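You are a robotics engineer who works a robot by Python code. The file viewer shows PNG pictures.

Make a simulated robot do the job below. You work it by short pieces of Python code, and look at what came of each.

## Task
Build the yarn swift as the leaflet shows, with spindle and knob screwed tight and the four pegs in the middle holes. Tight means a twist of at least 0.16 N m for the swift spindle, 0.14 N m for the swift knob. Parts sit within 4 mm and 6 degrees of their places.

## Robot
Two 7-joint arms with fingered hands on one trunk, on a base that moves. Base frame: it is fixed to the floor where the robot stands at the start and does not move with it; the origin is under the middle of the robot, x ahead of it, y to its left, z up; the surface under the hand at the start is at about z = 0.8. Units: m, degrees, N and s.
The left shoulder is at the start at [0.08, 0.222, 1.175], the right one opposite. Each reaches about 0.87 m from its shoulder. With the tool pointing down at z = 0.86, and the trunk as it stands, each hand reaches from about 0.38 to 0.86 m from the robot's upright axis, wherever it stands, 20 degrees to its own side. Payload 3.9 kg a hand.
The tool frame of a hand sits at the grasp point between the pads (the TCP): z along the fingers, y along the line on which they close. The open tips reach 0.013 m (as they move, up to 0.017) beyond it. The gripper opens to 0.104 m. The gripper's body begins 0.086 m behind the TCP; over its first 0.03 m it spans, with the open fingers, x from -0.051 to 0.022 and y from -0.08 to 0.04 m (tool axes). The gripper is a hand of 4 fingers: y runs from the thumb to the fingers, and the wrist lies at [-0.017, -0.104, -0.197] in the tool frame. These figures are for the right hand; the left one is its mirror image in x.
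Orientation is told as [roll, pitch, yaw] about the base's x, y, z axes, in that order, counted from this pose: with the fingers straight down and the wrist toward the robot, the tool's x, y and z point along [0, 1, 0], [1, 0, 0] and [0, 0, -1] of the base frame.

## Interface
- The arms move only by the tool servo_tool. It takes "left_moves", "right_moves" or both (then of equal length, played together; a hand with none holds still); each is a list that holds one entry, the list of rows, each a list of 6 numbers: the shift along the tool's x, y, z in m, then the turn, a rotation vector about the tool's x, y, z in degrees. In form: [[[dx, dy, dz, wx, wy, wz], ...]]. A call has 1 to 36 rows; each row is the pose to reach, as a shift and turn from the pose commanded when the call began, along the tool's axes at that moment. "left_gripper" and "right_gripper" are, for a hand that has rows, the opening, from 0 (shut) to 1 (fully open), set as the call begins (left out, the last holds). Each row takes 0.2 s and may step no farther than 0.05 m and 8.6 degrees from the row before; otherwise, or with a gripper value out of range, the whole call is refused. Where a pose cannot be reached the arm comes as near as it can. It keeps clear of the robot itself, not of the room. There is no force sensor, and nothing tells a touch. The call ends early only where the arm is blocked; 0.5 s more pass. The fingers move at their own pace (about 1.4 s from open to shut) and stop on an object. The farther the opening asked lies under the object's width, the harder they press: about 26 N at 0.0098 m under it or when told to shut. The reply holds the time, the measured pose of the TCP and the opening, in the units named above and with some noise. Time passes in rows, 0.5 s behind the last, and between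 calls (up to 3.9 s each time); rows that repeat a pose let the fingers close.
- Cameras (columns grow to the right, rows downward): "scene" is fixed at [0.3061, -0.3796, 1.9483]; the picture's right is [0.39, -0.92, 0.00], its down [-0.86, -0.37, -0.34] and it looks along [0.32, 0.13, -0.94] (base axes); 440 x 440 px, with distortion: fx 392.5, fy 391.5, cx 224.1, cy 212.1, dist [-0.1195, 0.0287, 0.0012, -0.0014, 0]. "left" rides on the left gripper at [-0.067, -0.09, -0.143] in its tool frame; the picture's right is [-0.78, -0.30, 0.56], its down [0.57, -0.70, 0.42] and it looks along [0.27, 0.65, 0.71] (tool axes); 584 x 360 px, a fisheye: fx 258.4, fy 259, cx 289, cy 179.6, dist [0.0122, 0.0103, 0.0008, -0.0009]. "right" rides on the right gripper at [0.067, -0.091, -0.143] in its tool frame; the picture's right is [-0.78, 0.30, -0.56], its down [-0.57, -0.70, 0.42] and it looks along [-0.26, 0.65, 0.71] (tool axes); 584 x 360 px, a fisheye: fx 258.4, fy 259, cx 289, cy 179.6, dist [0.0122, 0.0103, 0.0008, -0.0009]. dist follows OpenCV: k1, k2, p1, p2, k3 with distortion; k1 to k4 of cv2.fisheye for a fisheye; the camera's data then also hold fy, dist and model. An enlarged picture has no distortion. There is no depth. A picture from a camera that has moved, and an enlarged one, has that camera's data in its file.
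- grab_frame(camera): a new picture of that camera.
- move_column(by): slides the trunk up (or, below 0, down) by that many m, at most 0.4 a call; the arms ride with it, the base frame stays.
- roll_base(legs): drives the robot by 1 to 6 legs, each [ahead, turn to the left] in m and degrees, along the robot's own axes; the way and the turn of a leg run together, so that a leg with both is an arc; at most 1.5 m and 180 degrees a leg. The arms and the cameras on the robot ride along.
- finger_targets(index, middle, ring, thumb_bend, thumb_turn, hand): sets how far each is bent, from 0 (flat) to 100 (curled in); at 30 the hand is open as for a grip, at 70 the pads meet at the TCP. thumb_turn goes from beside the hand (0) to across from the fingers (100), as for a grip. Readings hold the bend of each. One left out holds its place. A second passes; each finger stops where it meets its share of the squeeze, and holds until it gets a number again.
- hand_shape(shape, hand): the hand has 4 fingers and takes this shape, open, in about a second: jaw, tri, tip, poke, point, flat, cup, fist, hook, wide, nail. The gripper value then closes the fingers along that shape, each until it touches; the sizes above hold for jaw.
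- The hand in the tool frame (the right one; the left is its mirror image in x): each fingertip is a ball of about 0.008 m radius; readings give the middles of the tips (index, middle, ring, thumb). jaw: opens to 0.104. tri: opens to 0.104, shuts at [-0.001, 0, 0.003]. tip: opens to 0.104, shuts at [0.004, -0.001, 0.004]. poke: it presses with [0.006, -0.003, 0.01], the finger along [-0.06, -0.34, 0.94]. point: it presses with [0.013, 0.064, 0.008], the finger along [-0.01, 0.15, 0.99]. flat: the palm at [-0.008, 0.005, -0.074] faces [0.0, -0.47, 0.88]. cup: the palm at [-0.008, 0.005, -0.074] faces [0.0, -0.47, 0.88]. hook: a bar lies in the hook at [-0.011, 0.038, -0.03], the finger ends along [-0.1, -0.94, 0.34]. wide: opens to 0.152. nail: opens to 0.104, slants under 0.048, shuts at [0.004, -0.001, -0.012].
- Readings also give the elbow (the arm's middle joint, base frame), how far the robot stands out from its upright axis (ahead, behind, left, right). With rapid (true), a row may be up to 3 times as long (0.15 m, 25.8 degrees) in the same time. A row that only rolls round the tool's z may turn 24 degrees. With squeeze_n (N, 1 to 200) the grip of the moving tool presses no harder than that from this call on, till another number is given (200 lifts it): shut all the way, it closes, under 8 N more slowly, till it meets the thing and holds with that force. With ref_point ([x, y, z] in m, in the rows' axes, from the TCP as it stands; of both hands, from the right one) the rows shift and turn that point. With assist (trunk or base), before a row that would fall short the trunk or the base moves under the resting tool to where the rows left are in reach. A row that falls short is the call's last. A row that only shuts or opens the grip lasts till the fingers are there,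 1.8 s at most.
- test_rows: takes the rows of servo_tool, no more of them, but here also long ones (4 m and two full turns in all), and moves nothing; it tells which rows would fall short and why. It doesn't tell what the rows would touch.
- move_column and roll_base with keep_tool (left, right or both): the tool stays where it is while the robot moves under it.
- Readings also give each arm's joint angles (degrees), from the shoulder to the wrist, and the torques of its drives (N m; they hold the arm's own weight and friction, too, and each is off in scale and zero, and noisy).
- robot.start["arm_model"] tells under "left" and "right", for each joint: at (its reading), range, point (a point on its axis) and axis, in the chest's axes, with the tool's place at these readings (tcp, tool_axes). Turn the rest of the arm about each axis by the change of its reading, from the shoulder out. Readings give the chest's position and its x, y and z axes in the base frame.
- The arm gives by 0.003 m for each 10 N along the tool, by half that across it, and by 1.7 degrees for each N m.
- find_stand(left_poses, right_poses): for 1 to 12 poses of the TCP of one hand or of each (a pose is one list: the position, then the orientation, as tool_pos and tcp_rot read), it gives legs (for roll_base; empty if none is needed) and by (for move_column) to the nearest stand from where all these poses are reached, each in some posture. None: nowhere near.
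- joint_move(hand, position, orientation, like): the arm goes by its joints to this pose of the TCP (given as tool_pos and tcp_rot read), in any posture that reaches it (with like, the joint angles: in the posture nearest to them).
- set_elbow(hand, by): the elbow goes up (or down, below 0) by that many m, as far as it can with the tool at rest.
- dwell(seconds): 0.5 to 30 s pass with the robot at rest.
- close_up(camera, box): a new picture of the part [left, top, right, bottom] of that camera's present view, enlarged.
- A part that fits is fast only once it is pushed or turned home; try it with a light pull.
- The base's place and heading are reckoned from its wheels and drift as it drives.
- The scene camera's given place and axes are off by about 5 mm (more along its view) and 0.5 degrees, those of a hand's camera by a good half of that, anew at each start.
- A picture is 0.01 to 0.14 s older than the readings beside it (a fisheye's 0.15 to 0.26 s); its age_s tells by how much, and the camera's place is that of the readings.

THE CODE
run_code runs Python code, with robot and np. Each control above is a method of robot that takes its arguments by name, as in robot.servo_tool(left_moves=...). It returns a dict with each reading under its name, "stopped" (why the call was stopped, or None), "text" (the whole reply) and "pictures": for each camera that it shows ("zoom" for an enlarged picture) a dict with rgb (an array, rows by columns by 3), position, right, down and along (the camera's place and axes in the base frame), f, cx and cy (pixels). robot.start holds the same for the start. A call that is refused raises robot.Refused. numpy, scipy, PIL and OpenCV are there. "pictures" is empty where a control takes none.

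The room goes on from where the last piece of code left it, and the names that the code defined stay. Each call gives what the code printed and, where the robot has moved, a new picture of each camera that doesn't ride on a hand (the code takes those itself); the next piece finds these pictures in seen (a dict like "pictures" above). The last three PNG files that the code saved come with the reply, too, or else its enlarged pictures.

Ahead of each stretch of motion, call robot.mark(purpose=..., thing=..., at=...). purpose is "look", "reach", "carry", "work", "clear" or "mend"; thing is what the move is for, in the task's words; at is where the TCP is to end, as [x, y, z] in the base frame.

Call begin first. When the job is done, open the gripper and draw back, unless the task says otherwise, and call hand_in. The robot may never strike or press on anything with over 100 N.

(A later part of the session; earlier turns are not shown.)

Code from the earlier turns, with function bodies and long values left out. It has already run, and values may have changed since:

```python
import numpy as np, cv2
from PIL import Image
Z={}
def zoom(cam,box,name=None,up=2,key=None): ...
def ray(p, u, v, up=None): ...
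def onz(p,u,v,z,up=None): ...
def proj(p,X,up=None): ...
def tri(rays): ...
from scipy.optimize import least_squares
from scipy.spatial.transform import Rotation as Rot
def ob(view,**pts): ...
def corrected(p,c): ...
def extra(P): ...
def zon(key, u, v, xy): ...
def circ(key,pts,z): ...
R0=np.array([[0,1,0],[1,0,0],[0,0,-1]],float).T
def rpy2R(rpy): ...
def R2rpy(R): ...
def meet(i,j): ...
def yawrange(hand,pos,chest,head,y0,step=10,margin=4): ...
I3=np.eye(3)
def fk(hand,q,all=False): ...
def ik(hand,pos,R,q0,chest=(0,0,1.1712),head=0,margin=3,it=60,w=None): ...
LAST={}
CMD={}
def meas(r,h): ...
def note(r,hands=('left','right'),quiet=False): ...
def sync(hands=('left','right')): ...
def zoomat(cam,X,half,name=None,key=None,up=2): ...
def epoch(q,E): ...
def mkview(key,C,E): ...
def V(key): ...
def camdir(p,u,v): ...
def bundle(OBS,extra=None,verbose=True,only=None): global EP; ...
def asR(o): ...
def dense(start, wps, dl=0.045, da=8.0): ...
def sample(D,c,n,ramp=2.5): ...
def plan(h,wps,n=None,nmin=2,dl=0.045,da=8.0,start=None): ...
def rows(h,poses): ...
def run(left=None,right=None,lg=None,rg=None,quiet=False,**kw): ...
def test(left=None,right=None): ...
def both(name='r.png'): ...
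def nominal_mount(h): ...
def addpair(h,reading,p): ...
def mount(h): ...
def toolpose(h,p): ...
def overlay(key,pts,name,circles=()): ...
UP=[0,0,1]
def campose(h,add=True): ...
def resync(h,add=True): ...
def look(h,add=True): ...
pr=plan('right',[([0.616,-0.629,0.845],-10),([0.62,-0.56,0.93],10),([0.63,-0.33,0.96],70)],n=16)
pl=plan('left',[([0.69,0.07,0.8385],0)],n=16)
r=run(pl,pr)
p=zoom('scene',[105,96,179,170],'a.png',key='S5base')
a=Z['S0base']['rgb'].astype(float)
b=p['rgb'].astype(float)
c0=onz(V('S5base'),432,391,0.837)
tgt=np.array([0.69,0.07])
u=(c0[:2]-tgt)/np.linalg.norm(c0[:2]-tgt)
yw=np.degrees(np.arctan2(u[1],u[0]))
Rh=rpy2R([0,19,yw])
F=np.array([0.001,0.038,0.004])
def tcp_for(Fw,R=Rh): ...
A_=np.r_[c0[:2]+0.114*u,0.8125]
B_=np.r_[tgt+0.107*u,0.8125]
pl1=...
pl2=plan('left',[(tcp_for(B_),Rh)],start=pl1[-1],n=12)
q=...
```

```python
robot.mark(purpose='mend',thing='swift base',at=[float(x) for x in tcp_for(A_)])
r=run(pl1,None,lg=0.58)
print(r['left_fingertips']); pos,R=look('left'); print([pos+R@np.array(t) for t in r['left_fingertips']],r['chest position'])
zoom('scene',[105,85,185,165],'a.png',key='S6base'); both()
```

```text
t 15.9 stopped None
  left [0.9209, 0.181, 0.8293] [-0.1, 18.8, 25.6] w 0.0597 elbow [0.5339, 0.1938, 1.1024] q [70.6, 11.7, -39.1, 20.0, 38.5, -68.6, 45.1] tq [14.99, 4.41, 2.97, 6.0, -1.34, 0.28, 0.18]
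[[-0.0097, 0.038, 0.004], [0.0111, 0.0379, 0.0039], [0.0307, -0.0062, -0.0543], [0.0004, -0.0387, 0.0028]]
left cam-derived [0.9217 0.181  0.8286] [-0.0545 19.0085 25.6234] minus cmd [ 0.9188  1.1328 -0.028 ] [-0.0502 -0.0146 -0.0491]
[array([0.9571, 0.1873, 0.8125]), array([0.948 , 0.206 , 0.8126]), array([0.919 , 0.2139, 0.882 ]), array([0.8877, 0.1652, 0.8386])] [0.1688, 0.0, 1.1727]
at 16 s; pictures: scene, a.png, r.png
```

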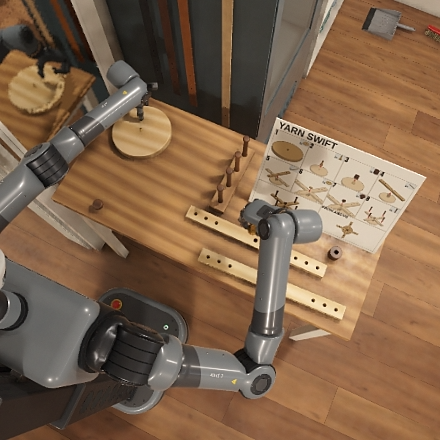

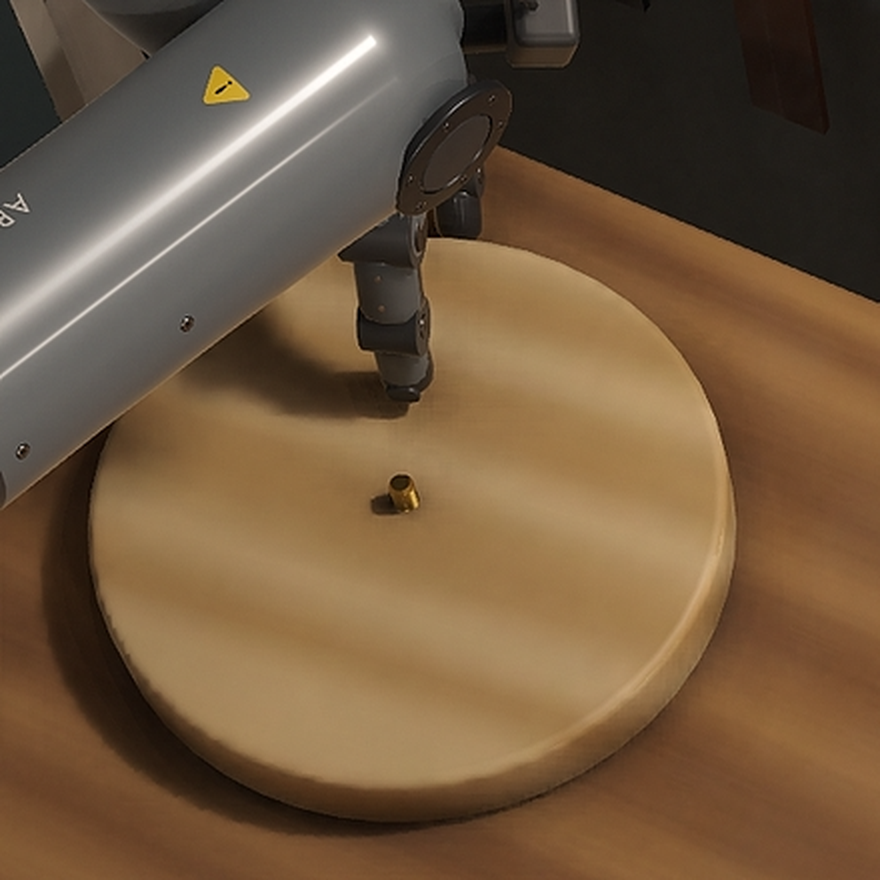

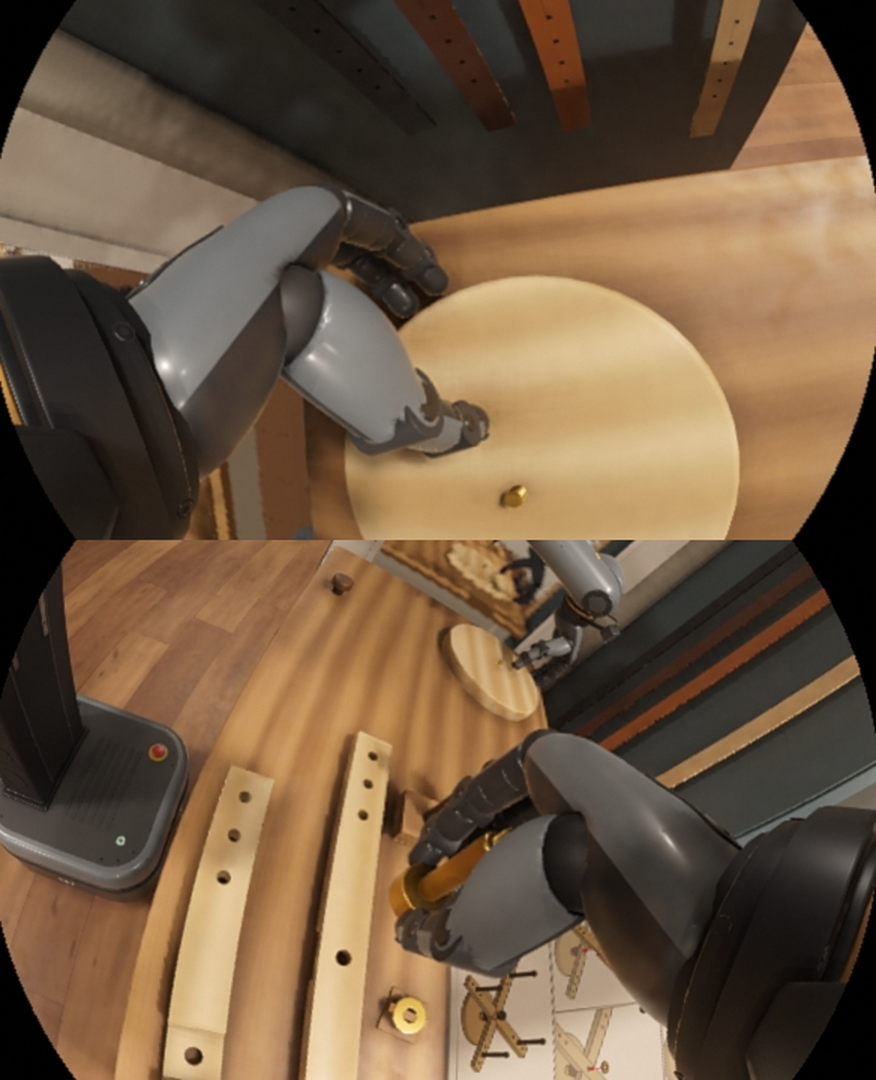

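```python
robot.mark(purpose='carry',thing='swift base',at=[float(x) for x in tcp_for(B_)])
r=run(pl2,None)
print(r['left_fingertips']); pos,R=look('left')
zoom('scene',[90,120,200,230],'a.png',key='S7base'); both()
```

```text
t 18.8 stopped None
  left [0.7575, 0.1005, 0.8291] [-0.2, 18.7, 25.6] w 0.0594 elbow [0.4312, 0.2721, 0.9505] q [33.1, 17.4, -32.9, 91.9, 16.6, -100.3, 65.5] tq [9.84, 0.14, 6.08, 8.02, -0.62, -0.1, 0.03]
[[-0.0104, 0.0374, 0.0042], [0.0111, 0.0379, 0.0039], [0.0307, -0.0062, -0.0543], [0.0004, -0.0387, 0.0028]]
left cam-derived [0.7567 0.1011 0.8287] [-0.1714 18.6573 25.5988] minus cmd [1.0609 0.6576 0.0397] [ 0.002  -0.3791 -0.0361]
at 19 s; pictures: scene, a.png, r.png
```

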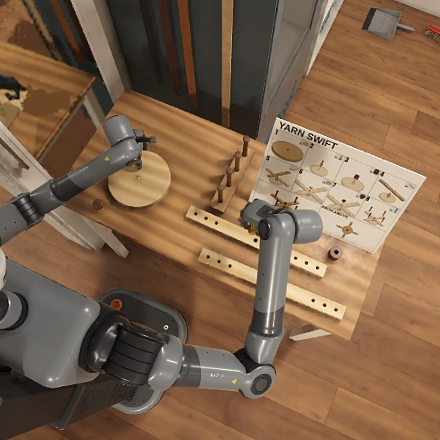

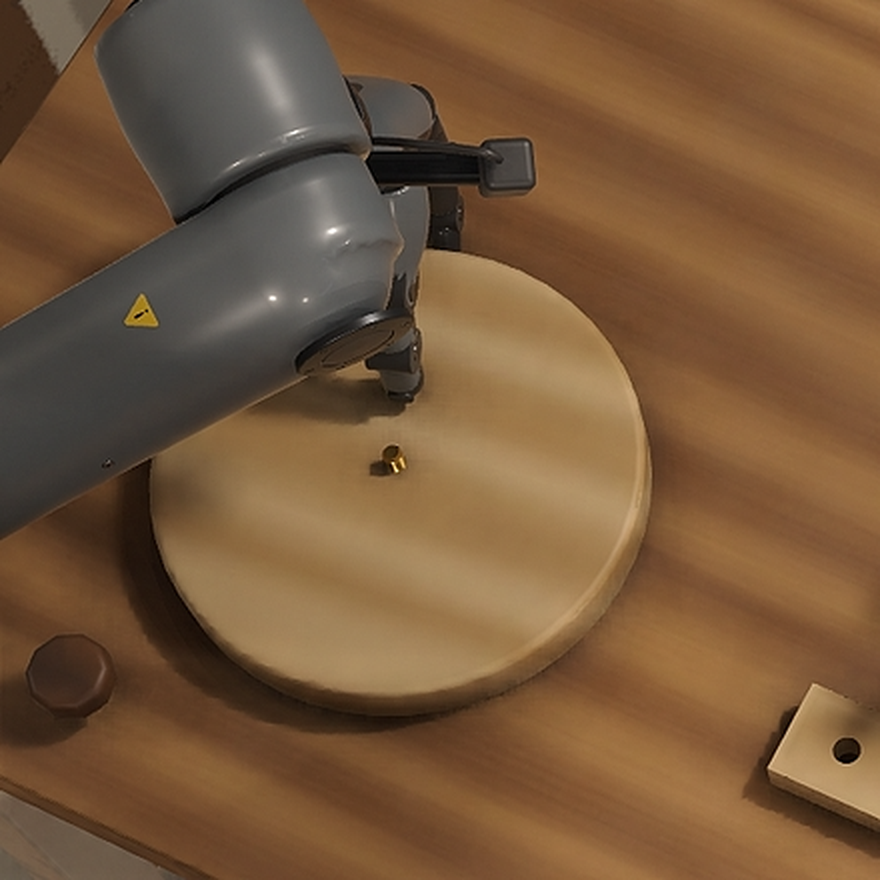

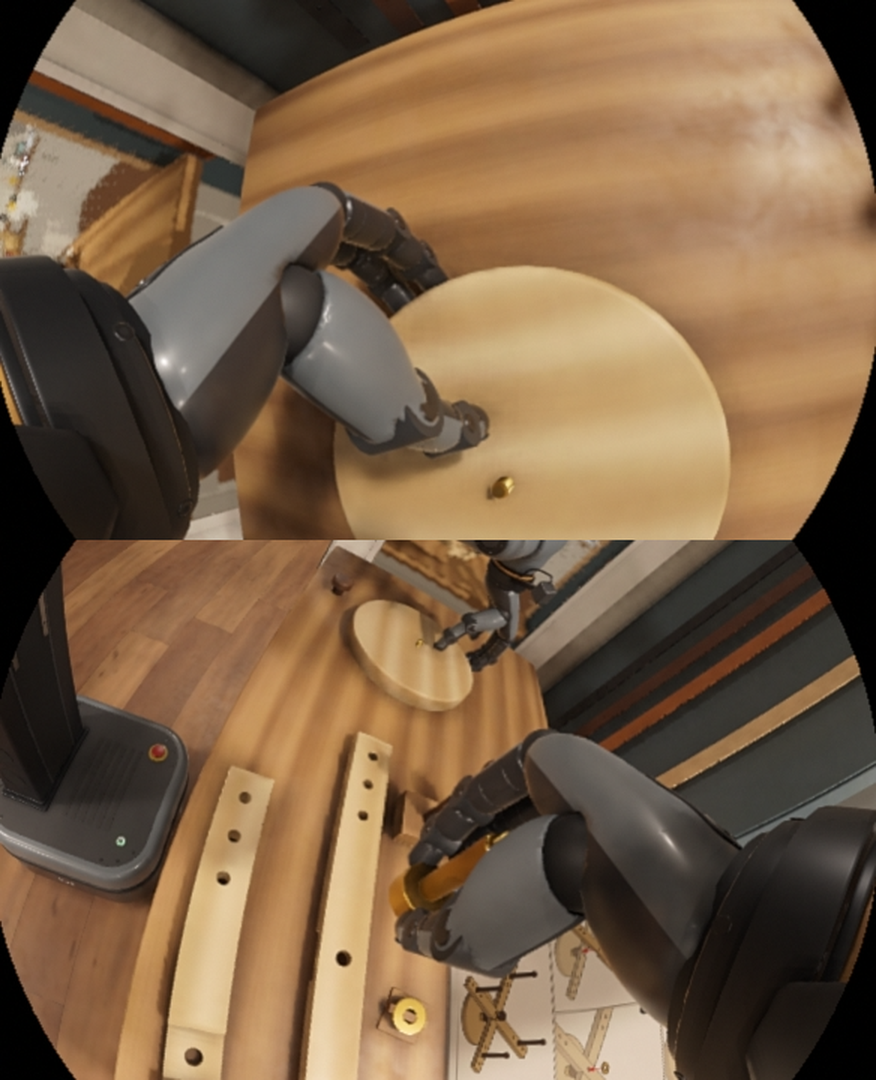

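```python
s7=onz(V('S7base'),392,453,0.837); print(s7)
zoomat('left',s7,30,'a.png','L7stud',up=1); zoomat('right',s7,25,'b.png','R7stud',up=1)
zoomat('right',CMD['right'][0]+[0,0,0.018],48,'c.png','R7sp')
print(LAST['right_fingertips'],LAST['right_grip_width'])
```

```text
[0.6892 0.0718 0.837 ]
[[0.0083, 0.017, 0.0037], [-0.0113, 0.0144, 0.0035], [-0.0302, -0.0045, -0.0651], [0.0004, -0.0195, 0.0031]] 0.0152
at 19 s; pictures: a.png, b.png, c.png
```

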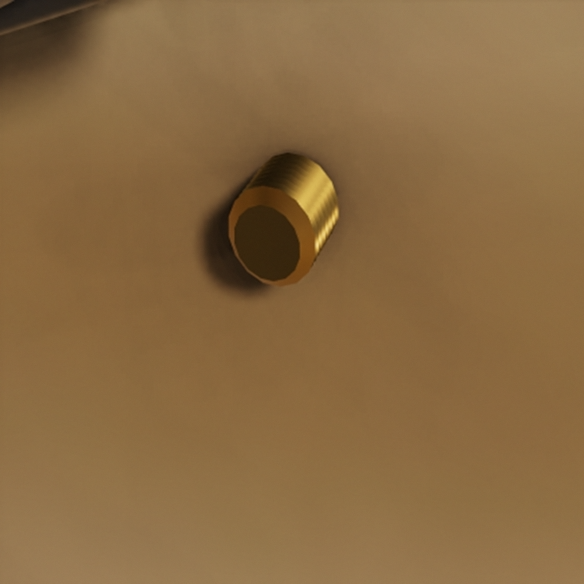

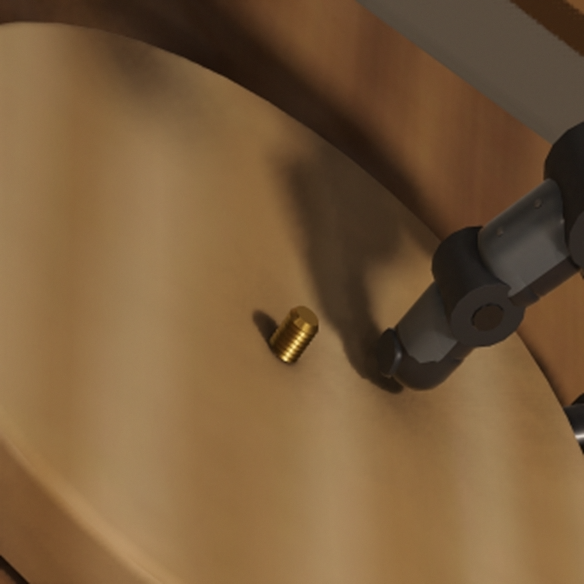

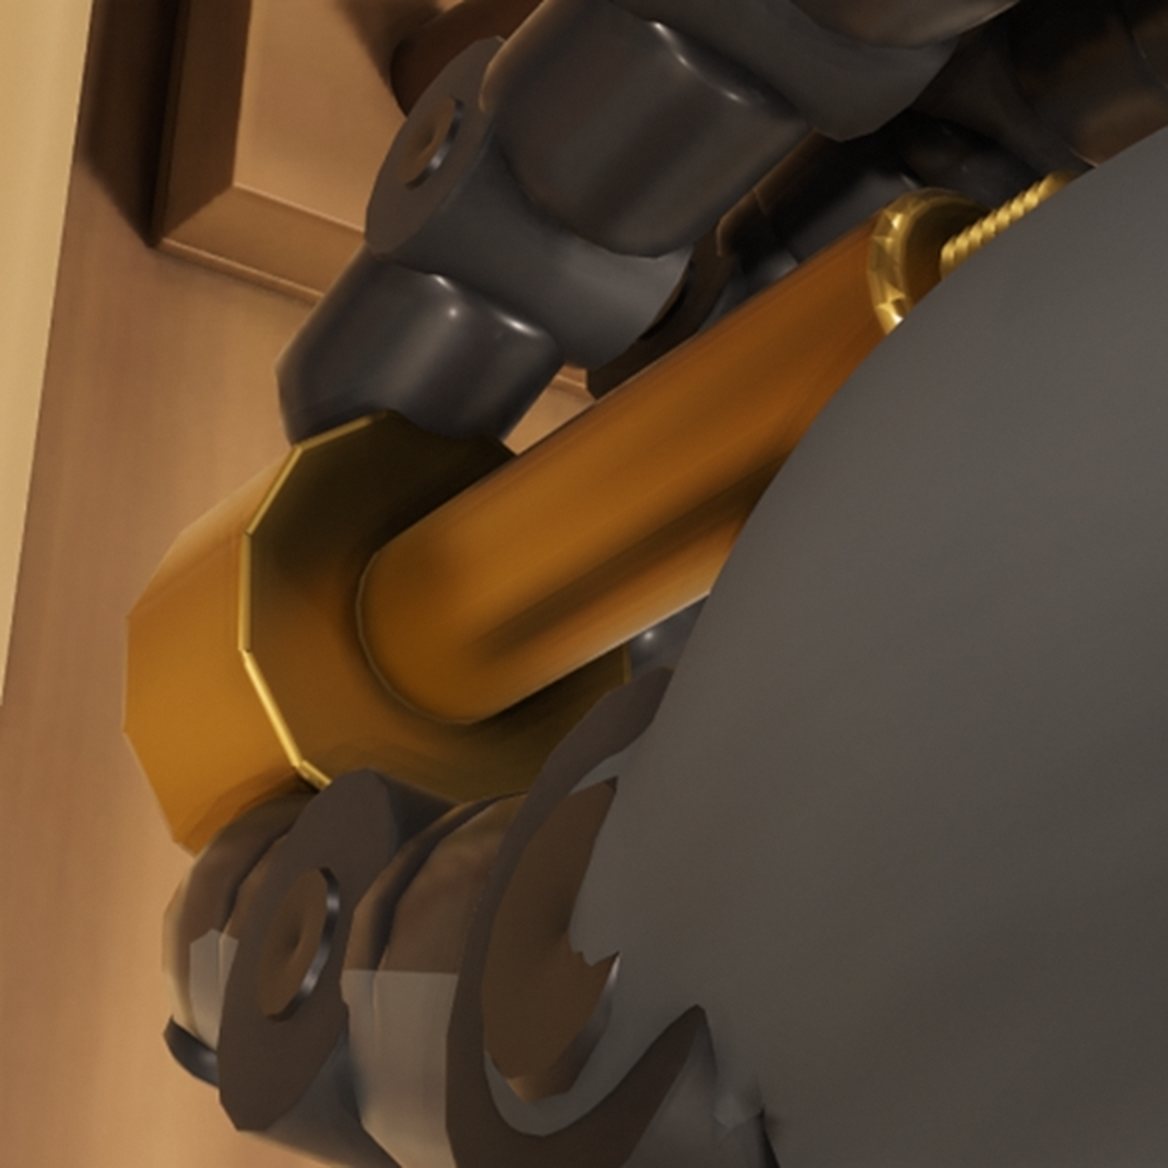

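```python
def r_pt(p,X,uv):
    o,d=ray(p,*uv); e=X-o; e=e-d*(e@d); return list(e*1000)
def r_cyl(p,c,a,rad,uv):
    o,d=ray(p,*uv); n=np.cross(d,a); n/=np.linalg.norm(n); return [(abs((c-o)@n)-rad)*1000]
def r_circ(p,c,a,rad,uv):
    o,d=ray(p,*uv); X=o+d*((c-o)@a)/(d@a); e=X-c; L=np.linalg.norm(e); t=np.cross(a,e/L); n=np.cross(t,d); n/=np.linalg.norm(n)
    return [(L-rad)*abs(n@e/L)*1000]
def ring(c,R,rad,h,k,n=12,ph=0): t=ph+2*np.pi*k/n; return c+R@np.array([rad*np.cos(t),rad*np.sin(t),h])
T2={0:(510,433),1:(460,456),2:(431,507),3:(430,570),4:(457,628),5:(506,666),6:(561,669),7:(610,641),8:(636,589),11:(562,441)}
B2={1:(399,493),2:(371,541),3:(370,603),4:(395,658),5:(444,694)}
T3={0:(409,476),1:(355,502),2:(323,561),3:(323,641),4:(359,712),5:(422,760),6:(488,764),11:(470,485),8:(565,669)}
B3={1:(268,548),2:(234,617),4:(271,757),5:(333,803)}
def f(x):
    c=np.r_[x[:2],0.7995]; c3=c+x[9:12]; ph,Rt,Rb,ht,rs,H,hs=x[2:9]; o=[]
    for key,T,B,cc in(('R2sp',T2,B2,c),('R3sp',T3,B3,c3)):
        p=V(key)
        for k,uv in T.items(): o+=r_pt(p,ring(cc,I3,Rt,ht,k,ph=ph),uv)
        for k,uv in B.items(): o+=r_pt(p,ring(cc,I3,Rb,0.0003,k,ph=ph),uv)
    p=V('R2sp'); o+=r_pt(p,c+[0,0,H],(831,395))
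    for uv in[(590,456),(720,383),(640,557),(770,491)]: o+=r_cyl(p,c,np.array(UP),rs,uv)
    for uv in[(724,415),(733,455)]: o+=r_circ(p,c+[0,0,hs],np.array(UP),rs,uv)
    for uv in[(500,511),(740,378),(500,665),(615,612)][:2]: o+=r_cyl(V('R3sp'),c3,np.array(UP),rs,uv)
    return np.r_[o,x[9:12]*100]
s=least_squares(f,[0.6158,-0.6305,0.5,0.0135,0.014,0.015,0.0058,0.075,0.064,0,0,0],x_scale=0.001); print(s.x*1000,np.std(s.fun))
SPM=dict(zip(['Rt','Rb','ht','rs','H','hs'],s.x[3:9]))
def fit_sp(key,T,B,sil,sh,c0,ph0):
    p=V(key)
    def f(x):
        c=x[:3]; R=Rot.from_rotvec([x[3],x[4],0]).as_matrix(); a=R[:,2]; o=[]
        for k,uv in T.items(): o+=r_pt(p,ring(c,R,SPM['Rt'],SPM['ht'],k,ph=x[5]),uv)
        for k,uv in B.items(): o+=r_pt(p,ring(c,R,SPM['Rb'],0.0003,k,ph=x[5]),uv)
        for uv in sil: o+=r_cyl(p,c,a,SPM['rs'],uv)
        for uv in sh: o+=r_circ(p,c+a*SPM['hs'],a,SPM['rs'],uv)
        return np.array(o)
    s=least_squares(f,np.r_[c0,0,0,ph0],x_scale=[.001]*3+[.01]*3,loss='soft_l1',f_scale=0.2)
    a=Rot.from_rotvec([s.x[3],s.x[4],0]).as_matrix()[:,2]
    cov=np.linalg.inv(s.jac.T@s.jac)*0.15**2
    print('fit rms',np.std(s.fun),'sd',np.sqrt(np.diag(cov))*[1e3,1e3,1e3,57,57,57],'ph',np.degrees(s.x[5]))
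    return s.x[:3],a
c,a=fit_sp('R7sp',{0:(384,414),1:(298,449),2:(247,535),3:(247,651),4:(300,767)},{1:(176,539),2:(128,619),3:(124,731),4:(177,840)},[(515,456),(700,335),(860,228),(500,707),(706,595)],[(869,255),(878,312)],CMD['right'][0]-[0,0,0.014],s.x[2]+1.4)
pos,R=toolpose('right',Z['R7sp']); print('bottom in tool',R.T@(c-pos),'axis in tool',R.T@a,'tilt',np.degrees(np.arccos(-(R.T@a)[2])))
print(tri([ray(V('S7base'),392,453),ray(V('L7stud'),267,243),ray(V('R7stud'),306,316)]),[onz(V(k),u,v,0.837) for k,u,v in[('S7base',392,453),('L7stud',267,243),('R7stud',306,316)]])
```

```text
[ 615.5264 -629.991   533.4527   13.4765   13.746    16.0339    5.9059
   74.594    65.2784   -1.5902    0.8686   -2.3683] 0.12705421067011874
fit rms 0.080233577776442 sd [0.3597 0.2723 0.7331 0.2637 0.2737 0.4062] ph 107.89359478580633
bottom in tool [-0.0007 -0.0005  0.0151] axis in tool [ 0.054   0.0044 -0.9985] tilt 3.1077576390914414
(array([0.6909, 0.0721, 0.8366]), [0.001473697662760623, 0.0001788401901747777, 0.001472041749755624]) [array([0.6892, 0.0718, 0.837 ]), array([0.691 , 0.0721, 0.837 ]), array([0.6923, 0.0719, 0.837 ])]
at 19 s; pictures: none, as the robot has not moved
```

```python
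def rot_to(a,b):
    a=np.array(a,float)/np.linalg.norm(a); b=np.array(b,float)/np.linalg.norm(b); v=np.cross(a,b); s=np.linalg.norm(v)
    return I3 if s<1e-9 else Rot.from_rotvec(v/s*np.arctan2(s,a@b)).as_matrix()
def hold_pose(X,yaw,ct,at):
    R=Rot.from_euler('z',yaw,degrees=True).as_matrix()@rot_to(R0@np.array(at),UP)@R0
    return np.array(X,float)-R@np.array(ct),R
ct=np.array([-0.0007,-0.0005,0.0151]); at=np.array([0.054,0.0044,-0.9985])
STUD=np.array([0.6915,0.072,0.837])
resync('right',False)
pL=CMD['left'][0]
park=(np.array([0.52,0.255,0.885]),rpy2R([0,-55,-8]))
pl=plan('left',[(pL+[0.006,0.003,0.035],[0,17,25]),([0.70,0.17,0.90],[0,-5,12]),([0.60,0.235,0.89],[0,-35,0]),park])
hov=hold_pose(STUD+[0,0,0.030],160,ct,at)
pr=plan('right',[([0.635,-0.15,0.95],115),(hov[0]+[0,-0.01,0.03],rpy2R(R2rpy(hov[1])-[0,0,5])),hov])
print(len(pl),len(pr))
def ikpath(h,ps,show=True):
    q=np.array(LAST[h+'_joint angles']); out=[]
    for p_,R_ in ps:
        q,e=ik(h,p_,R_,q,np.array([0.169,0,LAST['chest position'][2]])); out.append(q)
        if show: print(p_,np.round(R2rpy(R_)),np.round(q),round(e,2),fk(h,q,True)[2][3]+[0.169,0,1.172])
    return out
ikpath('left',pl); ikpath('right',pr)
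def screw(X,y0,y1,dz,ct,at,step=20,n=None):
    n=n or int(np.ceil(abs(y1-y0)/step))+1
    k=np.arange(n)+0.5; v=np.minimum(1,np.minimum(k,n-k)/1.5); t=np.cumsum(v)/v.sum()
    return [hold_pose(np.array(X)+[0,0,dz*s],y0+(y1-y0)*s,ct,at) for s in t]
pad=[CMD['right']]*4
test(pl,pad+pr)
```

```text
right cam-derived [ 0.6325 -0.3281  0.9603] [-0.0046  0.1079 69.6896] minus cmd [2.5322 1.8744 0.3244] [-0.1029  0.0328 -0.3104]
13 14
[0.7588 0.1008 0.8405] [-0. 19. 26.] [  34.   17.  -33.   92.   17. -102.   65.] 0.0 [0.434  0.2732 0.9559]
[0.7608 0.1055 0.8687] [-0. 16. 25.] [  35.   18.  -32.   95.   16. -104.   64.] 0.0 [0.4381 0.2782 0.9607]
[0.7439 0.1262 0.8866] [-0.  9. 20.] [  30.   23.  -33.  106.   13. -103.   62.] 0.03 [0.4165 0.3063 0.9524]
[0.7236 0.1477 0.8958] [ 0.  3. 16.] [ 24.  29. -33. 116.   9. -99.  59.] 0.05 [0.3856 0.3371 0.9452]
[0.7024 0.1679 0.8999] [ 0. -4. 12.] [ 16.  35. -33. 125.   4. -93.  58.] 0.07 [0.3459 0.3681 0.9423]
[0.6802 0.1862 0.8991] [ -0. -11.   9.] [  6.  40. -33. 132.  -3. -83.  58.] 0.0 [0.2967 0.3965 0.9456]
[0.6566 0.2039 0.8965] [  0. -19.   6.] [ -5.  46. -31. 137. -12. -71.  60.] 0.0 [0.2389 0.4197 0.9581]
[0.6317 0.2199 0.8933] [  0. -26.   3.] [-19.  49. -28. 139. -24. -56.  65.] 0.0 [0.1765 0.4311 0.9782]
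[0.6056 0.2329 0.8905] [ -0. -33.   1.] [-33.  48. -22. 138. -40. -39.  73.] 0.0 [0.1122 0.4203 0.9966]
[0.5782 0.2424 0.8884] [ -0. -41.  -2.] [-46.  34. -13. 134. -63. -16.  85.] 0.01 [0.0425 0.3592 0.9977]
[0.549  0.2503 0.8866] [  0. -48.  -5.] [-56.  -5.  -2. 131. -72.  23.  71.] 0.0 [0.0165 0.1687 0.9814]
[0.5287 0.254  0.8854] [  0. -53.  -7.] [-59. -11.  -0. 129. -64.  35.  61.] 0.0 [0.0181 0.1376 0.9907]
[0.52  0.255 0.885] [  0. -55.  -8.] [-60. -12.   1. 128. -61.  39.  58.] 0.01 [0.0183 0.1305 0.9938]
[ 0.6325 -0.321   0.9603] [-0.  0. 72.] [  7.  52.  14. 119.  90. -98. -42.] 0.09 [ 0.2994 -0.4522  1.0031]
[ 0.6326 -0.3032  0.96  ] [-0.  0. 77.] [ 10.  51.  11. 119.  91. -99. -44.] 0.0 [ 0.3101 -0.4499  1.0038]
[ 0.6328 -0.2749  0.9589] [-0.  0. 85.] [  13.   51.    6.  118.   93. -101.  -46.] 0.0 [ 0.3278 -0.4447  1.0047]
[ 0.6332 -0.2446  0.9572] [-0.  0. 93.] [  18.   49.    1.  118.   94. -102.  -49.] 0.01 [ 0.3475 -0.4368  1.005 ]
[ 0.6337 -0.2126  0.955 ] [ -0.   0. 101.] [  22.   48.   -5.  117.   95. -104.  -52.] 0.01 [ 0.369  -0.4255  1.0052]
[ 0.6343 -0.179   0.9524] [ -0.   0. 109.] [  27.   45.  -10.  115.   95. -105.  -54.] 0.01 [ 0.3918 -0.4105  1.0054]
[ 0.6353 -0.1436  0.9495] [  0.  -0. 116.] [  32.   42.  -16.  113.   95. -106.  -57.] 0.01 [ 0.4155 -0.3911  1.0064]
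[ 0.6423 -0.1026  0.9459] [  0.  -0. 124.] [  38.   37.  -22.  108.   95. -108.  -61.] 0.02 [ 0.4446 -0.3627  1.0109]
[ 0.6538 -0.0601  0.9415] [  1.  -0. 131.] [  45.   31.  -28.  101.   94. -109.  -65.] 0.03 [ 0.4735 -0.3271  1.0202]
[ 0.667  -0.0183  0.9359] [  2.  -0. 139.] [  52.   24.  -33.   91.   93. -110.  -70.] 0.04 [ 0.4983 -0.2862  1.0346]
[0.6807 0.023  0.9281] [  3.  -0. 146.] [  59.   17.  -38.   78.   92. -111.  -78.] 0.08 [ 0.5174 -0.2389  1.055 ]
[0.6908 0.0584 0.9153] [  3.  -0. 154.] [  67.    9.  -41.   63.   91. -111.  -89.] 0.0 [ 0.5269 -0.1887  1.0785]
[0.6911 0.0702 0.8941] [  3.  -0. 158.] [  69.    5.  -44.   55.   89. -111.  -96.] 0.05 [ 0.5253 -0.1658  1.0837]
[0.6911 0.0723 0.8821] [  3.  -0. 160.] [  69.    4.  -45.   53.   89. -110.  -99.] 0.01 [ 0.5238 -0.1584  1.0836]
TEST every row is in reach
left fingertips at the last pose, as now bent (base frame): [[0.544, 0.243, 0.911], [0.546, 0.263, 0.911], [0.477, 0.292, 0.908], [0.501, 0.259, 0.849]]
right fingertips at the last pose, as now bent (base frame): [[0.672, 0.07, 0.879], [0.681, 0.086, 0.879], [0.706, 0.101, 0.946], [0.708, 0.065, 0.879]]
at 19 s; pictures: scene
```

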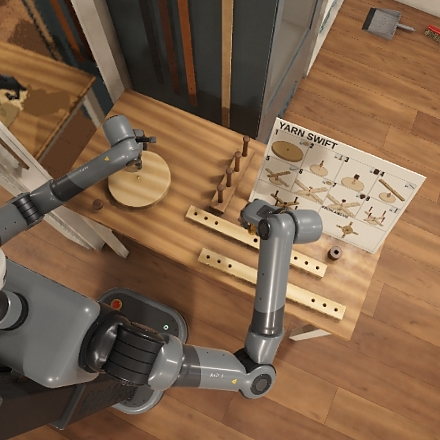

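```python
park=(np.array([0.615,0.248,0.885]),rpy2R([0,-29,-2]))
pl=plan('left',[(pL+[0.006,0.003,0.035],[0,17,25]),([0.70,0.185,0.895],[0,-6,10]),park])
pad=[CMD['right']]*3
print(len(pl)); t=test(pl,pad+pr)
if 'every row is in reach' in t['text']:
    robot.mark(purpose='carry',thing='swift spindle',at=[float(x) for x in hov[0]])
    r=run(pl,pad+pr)
    look('left');look('right'); print(r['right_fingertips'])
    both()
    zoomat('left',STUD+[0,0,0.03],35,'a.png','L8'); zoomat('right',STUD+[0,0,0.04],55,'b.png','R8')
```

```text
10
TEST every row is in reach
left fingertips at the last pose, as now bent (base frame): [[0.65, 0.238, 0.898], [0.65, 0.259, 0.898], [0.584, 0.28, 0.927], [0.583, 0.25, 0.862]]
right fingertips at the last pose, as now bent (base frame): [[0.672, 0.07, 0.879], [0.681, 0.086, 0.879], [0.706, 0.101, 0.946], [0.708, 0.065, 0.879]]
t 22.7 stopped None
  left [0.616, 0.2487, 0.8839] [-0.1, -29.0, -1.8] w 0.0593 elbow [0.1202, 0.4202, 0.9946] q [-31.9, 46.4, -17.5, 138.1, -23.5, -37.8, 59.1] tq [0.96, 3.15, 7.2, 8.21, -1.23, 0.39, 0.15]
  right [0.6917, 0.0717, 0.8839] [3.3, -0.5, 160.0] w 0.0151 elbow [0.5329, -0.169, 1.1193] q [76.2, 8.7, -60.5, 52.1, 105.1, -102.9, -100.2] tq [19.41, 3.33, 6.72, 3.5, -0.03, -0.15, 0.25]
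left cam-derived [0.6145 0.2485 0.8834] [  0.083  -28.9276  -1.956 ] minus cmd [-0.4986  0.5444 -1.639 ] [0.0751 0.0699 0.0842]
right cam-derived [0.6887 0.0722 0.8824] [  3.3081  -0.3981 160.0457] minus cmd [-2.3906 -0.0668  0.25  ] [-0.1498  0.2098  0.0537]
[[0.0083, 0.017, 0.0037], [-0.0107, 0.0141, 0.0037], [-0.0302, -0.0045, -0.0651], [0.0, -0.0179, 0.0027]]
at 23 s; pictures: scene, r.png, a.png, b.png
```

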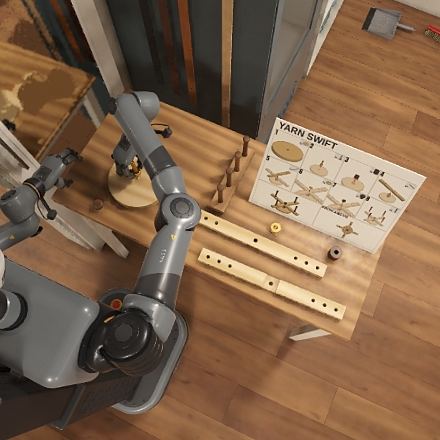

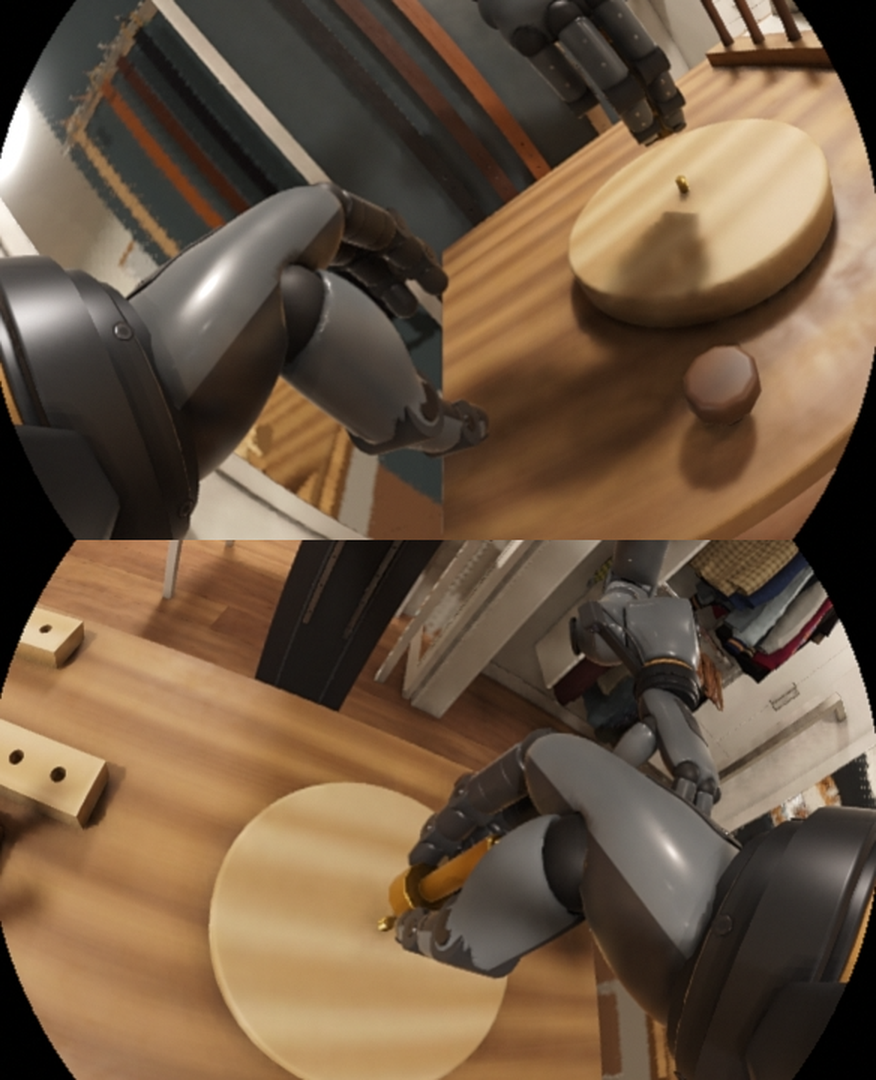

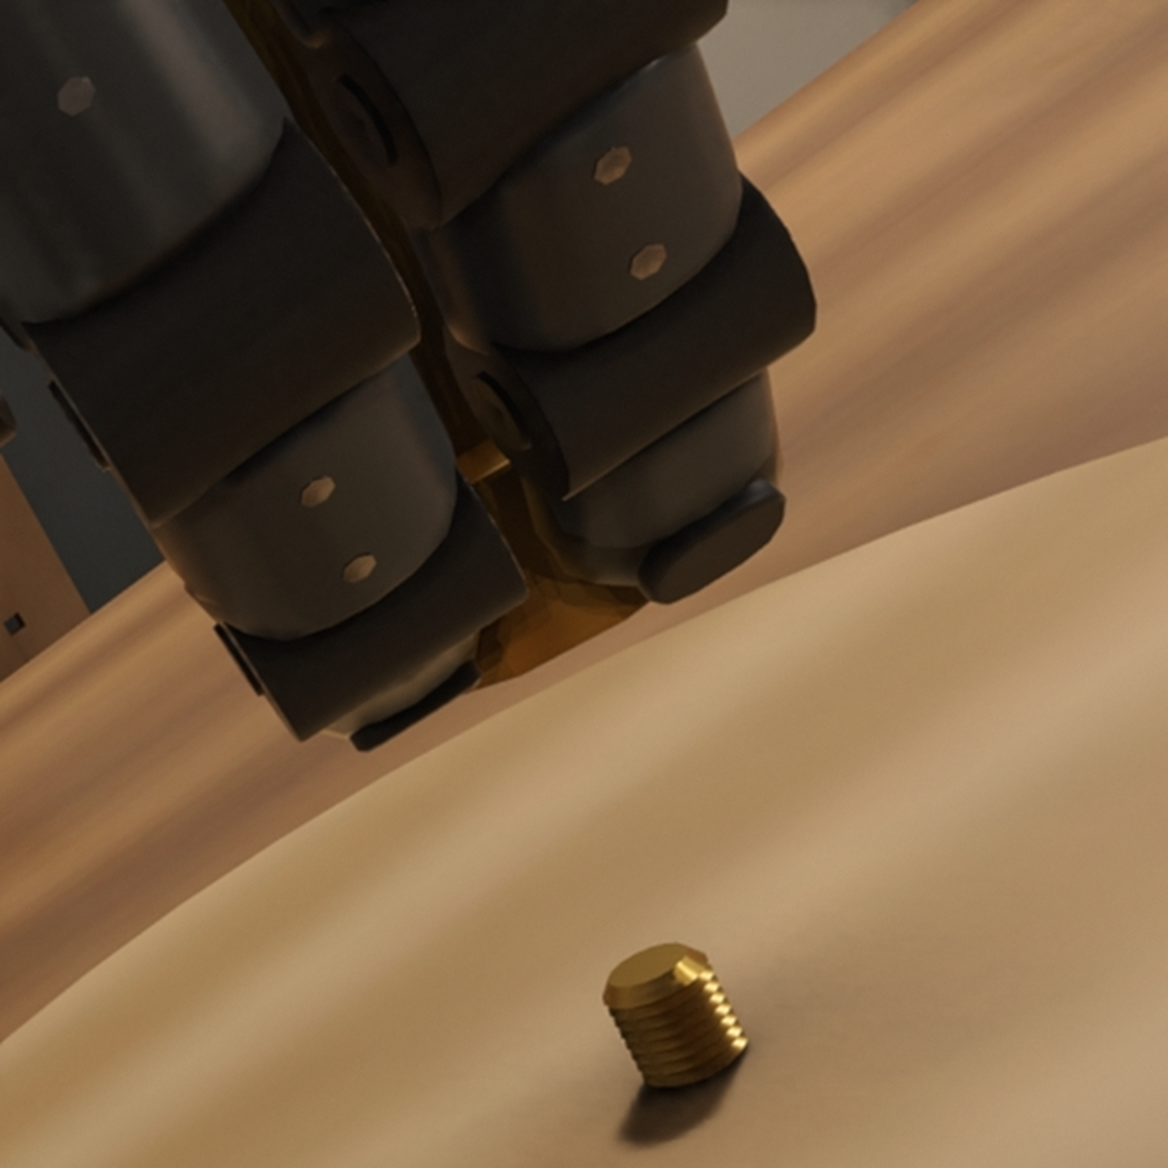

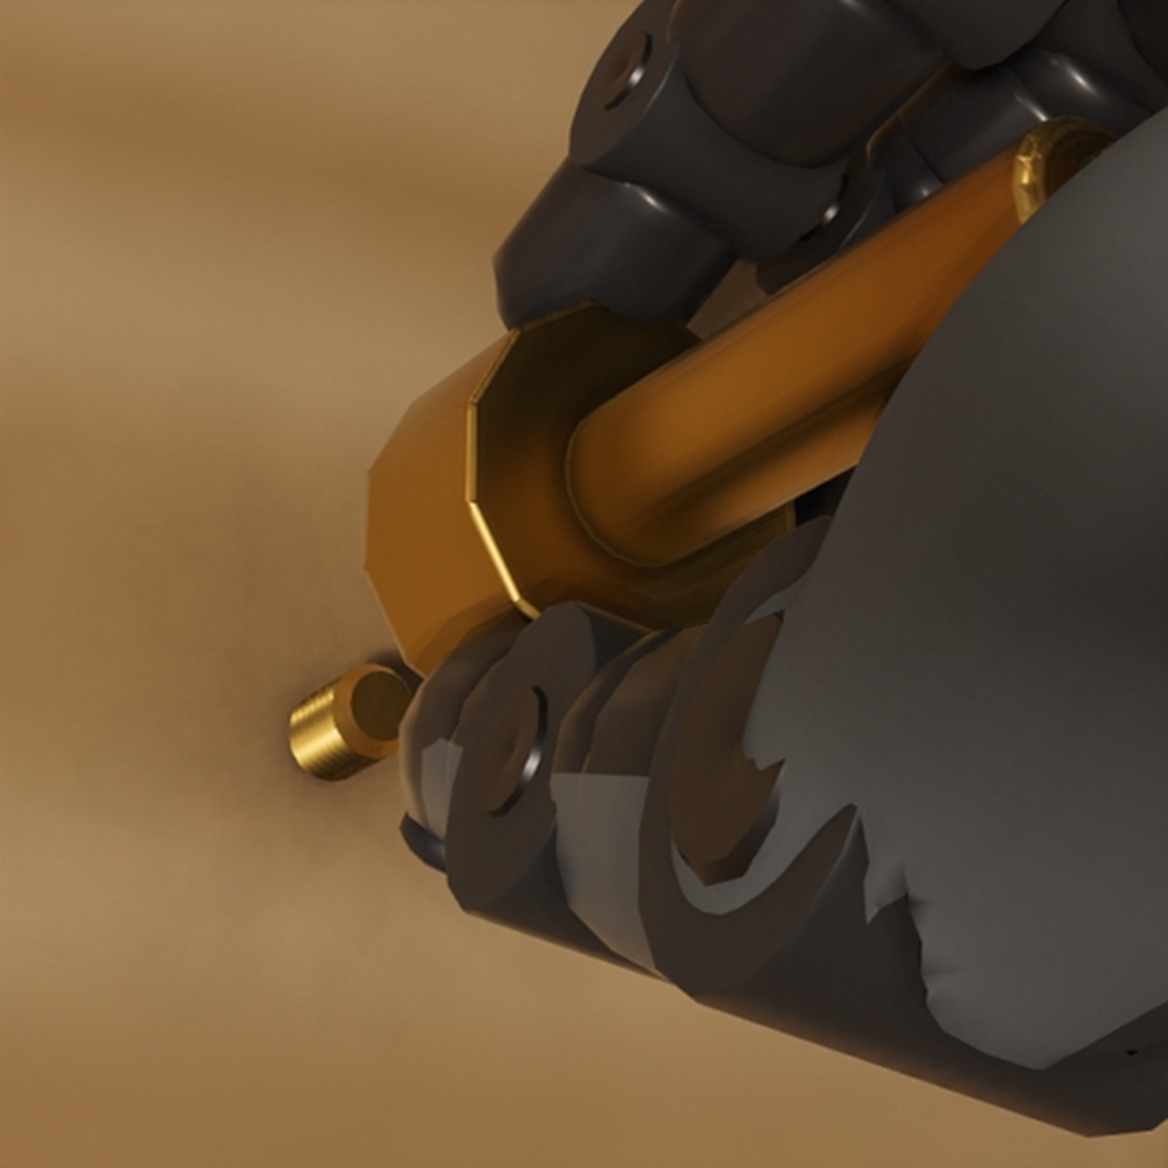

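```python
TM={'right':np.array([0.067,-0.091,-0.143]),'left':np.array([-0.067,-0.090,-0.143])}
_mount0=mount
def mount(h): return TM[h],_mount0(h)[1]
c,a=fit_sp('R8',{0:(592,304),1:(516,333),2:(473,404),3:(472,501),4:(517,601)},{1:(412,404),2:(370,471),3:(365,569),4:(408,664)},[(705,341),(860,243),(1005,153),(690,551),(855,466)],[(1014,175),(1020,215)],STUD+[0,0,0.03],np.radians(198))
pos,R=toolpose('right',Z['R8']); print('tool',pos,'bottom',c,'axis',a,'in tool',R.T@(c-pos),R.T@a)
sR=onz(V('R8'),381,705,0.837); sL=onz(V('L8'),646,964,0.837); print('stud R',sR,'L',sL,tri([ray(V('R8'),381,705),ray(V('L8'),646,964)]))
# stud radius as a depth check
print(circ('R8',[(350,700),(380,668),(377,741),(408,690)],0.837),circ('L8',[(608,980),(684,950),(640,949),(652,979)],0.837))
for dz in(-0.002,0,0.002):
    print(dz,[r_circ(V('L8'),c+[0,0,dz]+sL-sR,a,0.0135,uv) for uv in[(480,689),(520,676),(590,640),(640,609)]])
overlay('L8',[sL],'a.png',[(c+sL-sR,a,0.0137),(c+sL-sR+0.016*a,a,0.0137),(sL-[0,0,0.011],UP,0.004)])
overlay('R8',[sR,np.r_[c[:2],0.837]],'b.png',[(c,a,0.0137),(c+0.016*a,a,0.0137),(sR-[0,0,0.011],UP,0.004),(sR,UP,0.0028)])
```

```text
fit rms 0.08608900485533798 sd [0.309  0.3243 0.7471 0.2829 0.2635 0.4155] ph 197.4855493401051
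tool [0.689  0.0719 0.8829] bottom [0.6888 0.0719 0.8672] axis [0.0078 0.019  0.9998] in tool [-0.0008  0.0001  0.0157] [ 0.0373  0.0061 -0.9993]
stud R [0.6923 0.0749 0.837 ] L [0.6864 0.0751 0.837 ] (array([0.691 , 0.0744, 0.8351]), [0.0015010401020071078, 0.0015010401020072854])
(array([0.6923, 0.0749]), np.float64(0.0029513060601313677), np.float64(8.67630235521584e-05)) (array([0.6864, 0.0751]), np.float64(0.002947261153424801), np.float64(0.00013393273737811312))
-0.002 [[np.float64(-2.104360450872024)], [np.float64(-3.2744210814644727)], [np.float64(-3.4223093722684097)], [np.float64(-2.8925315461029566)]]
0 [[np.float64(-6.069408580624702)], [np.float64(-10.218961190072443)], [np.float64(-9.11746984654473)], [np.float64(-7.992232221135617)]]
0.002 [[np.float64(-4.114704003696722)], [np.float64(-3.100582213897774)], [np.float64(-2.909255896896948)], [np.float64(-3.1961487115937013)]]
at 23 s; pictures: a.png, b.png
```

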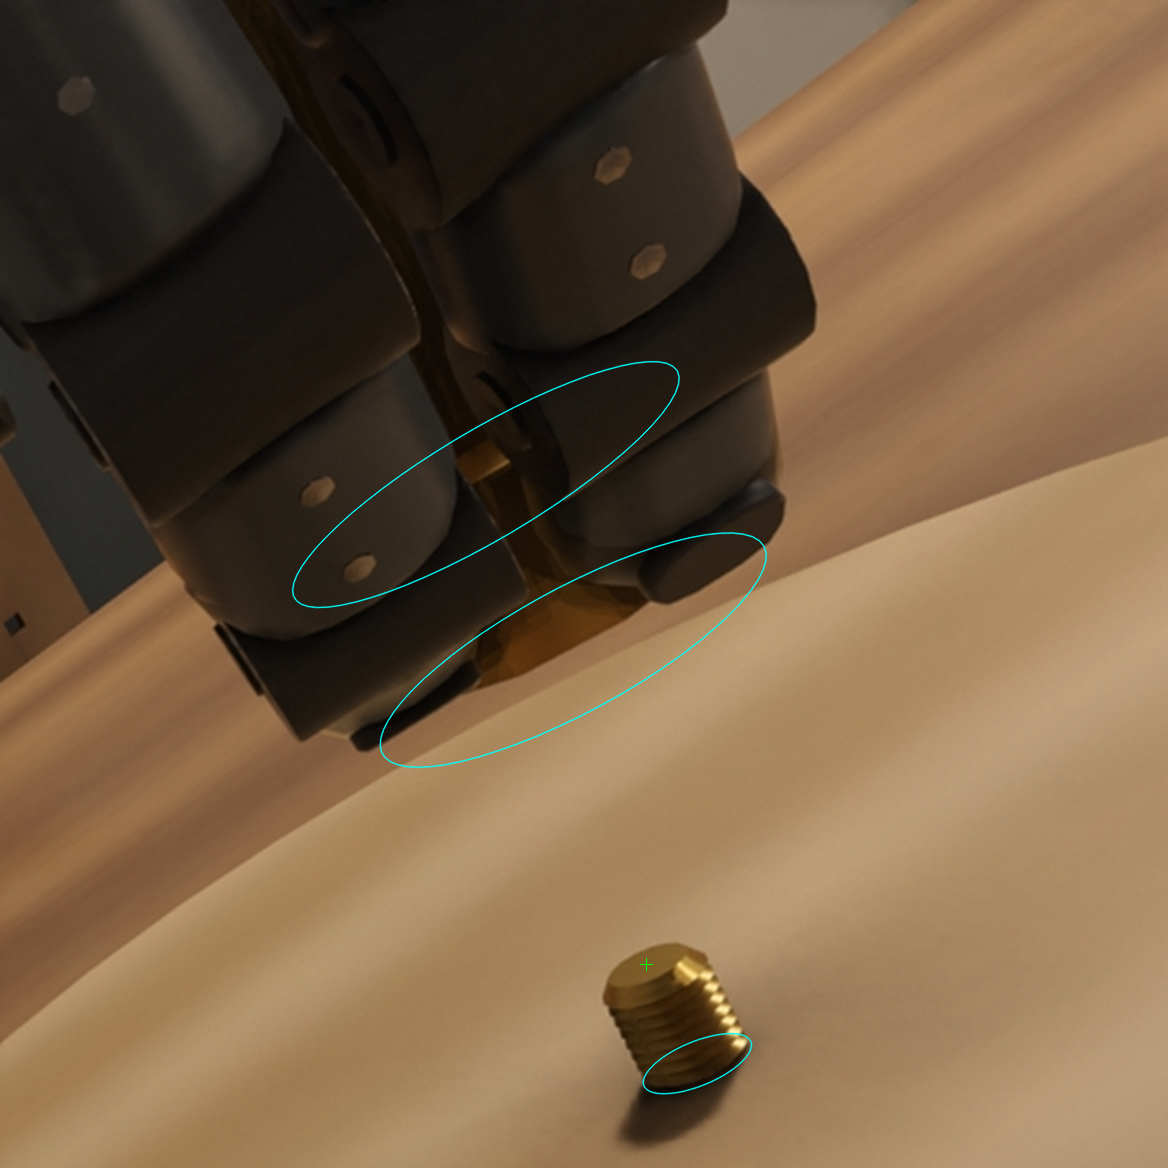

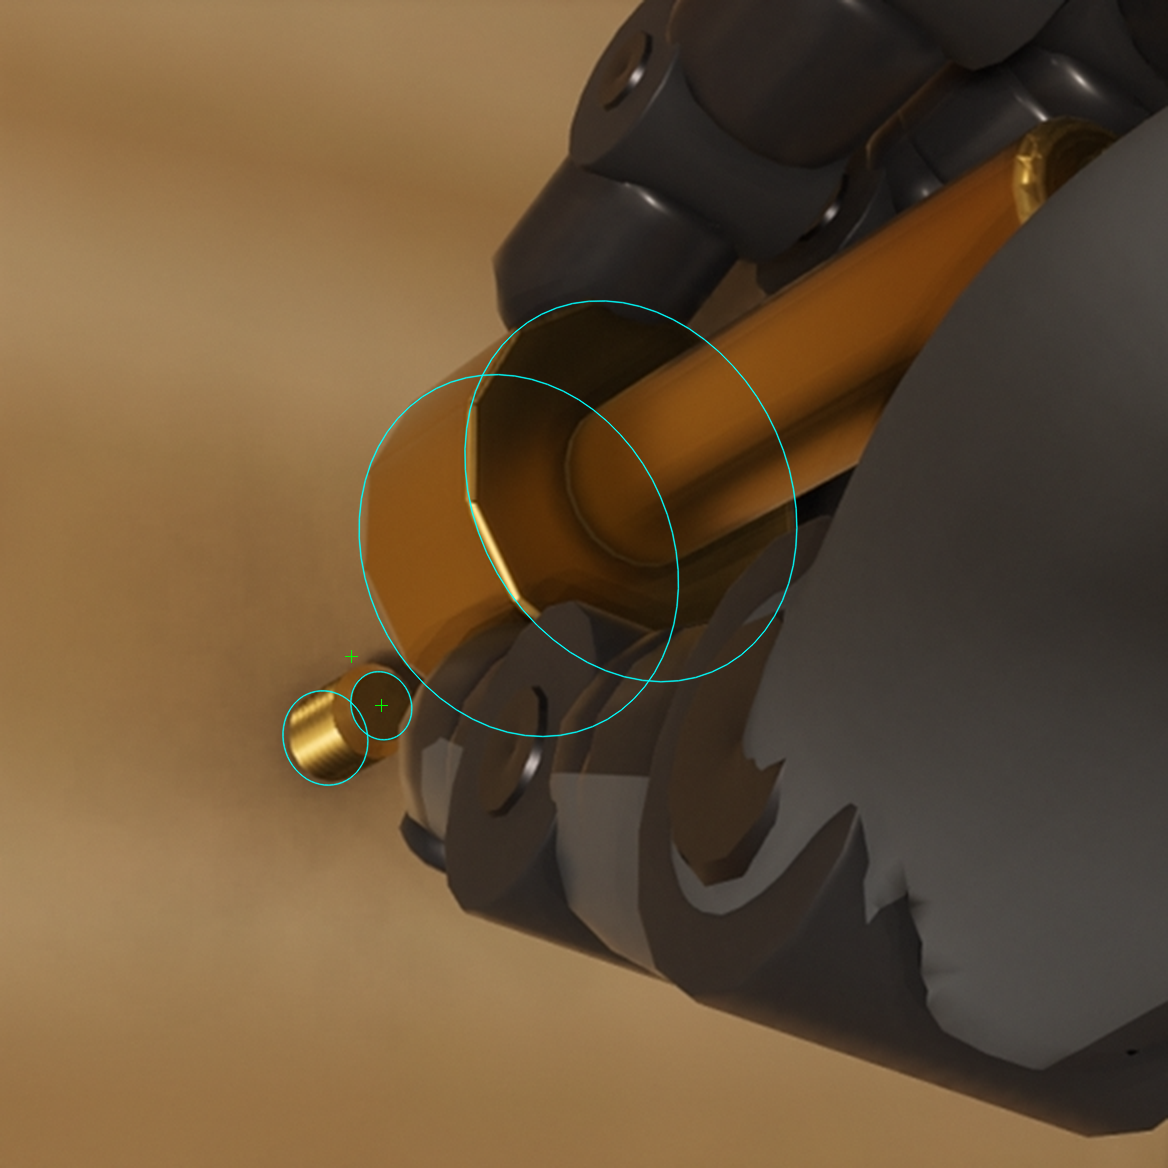

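```python
def crop(key,u,v,half,name,gain=1.0,S=900):
    p=Z[key]; up=p['up']; im=Image.fromarray(np.clip(p['rgb'].astype(float)*gain,0,255).astype(np.uint8))
    im=im.resize((im.width*up,im.height*up),Image.LANCZOS).crop((u-half,v-half,u+half,v+half)).resize((S,S),Image.LANCZOS)
    a=np.array(im).copy(); k=S/(2*half)
    for g in range(int(np.ceil((u-half)/50))*50,u+half,50):
        x=int((g-(u-half)+0.5)*k); cv2.line(a,(x,0),(x,12),(0,255,0),1); cv2.putText(a,str(g),(x+2,24),0,0.45,(0,255,0),1)
    for g in range(int(np.ceil((v-half)/50))*50,v+half,50):
        y=int((g-(v-half)+0.5)*k); cv2.line(a,(0,y),(12,y),(0,255,0),1); cv2.putText(a,str(g),(14,y+4),0,0.45,(0,255,0),1)
    Image.fromarray(a).save(name)
crop('L8',560,570,150,'a.png',gain=2.2)
zoom('scene',[100,130,180,210],'b.png',key='S8')
```

```text
at 23 s; pictures: a.png, b.png
```

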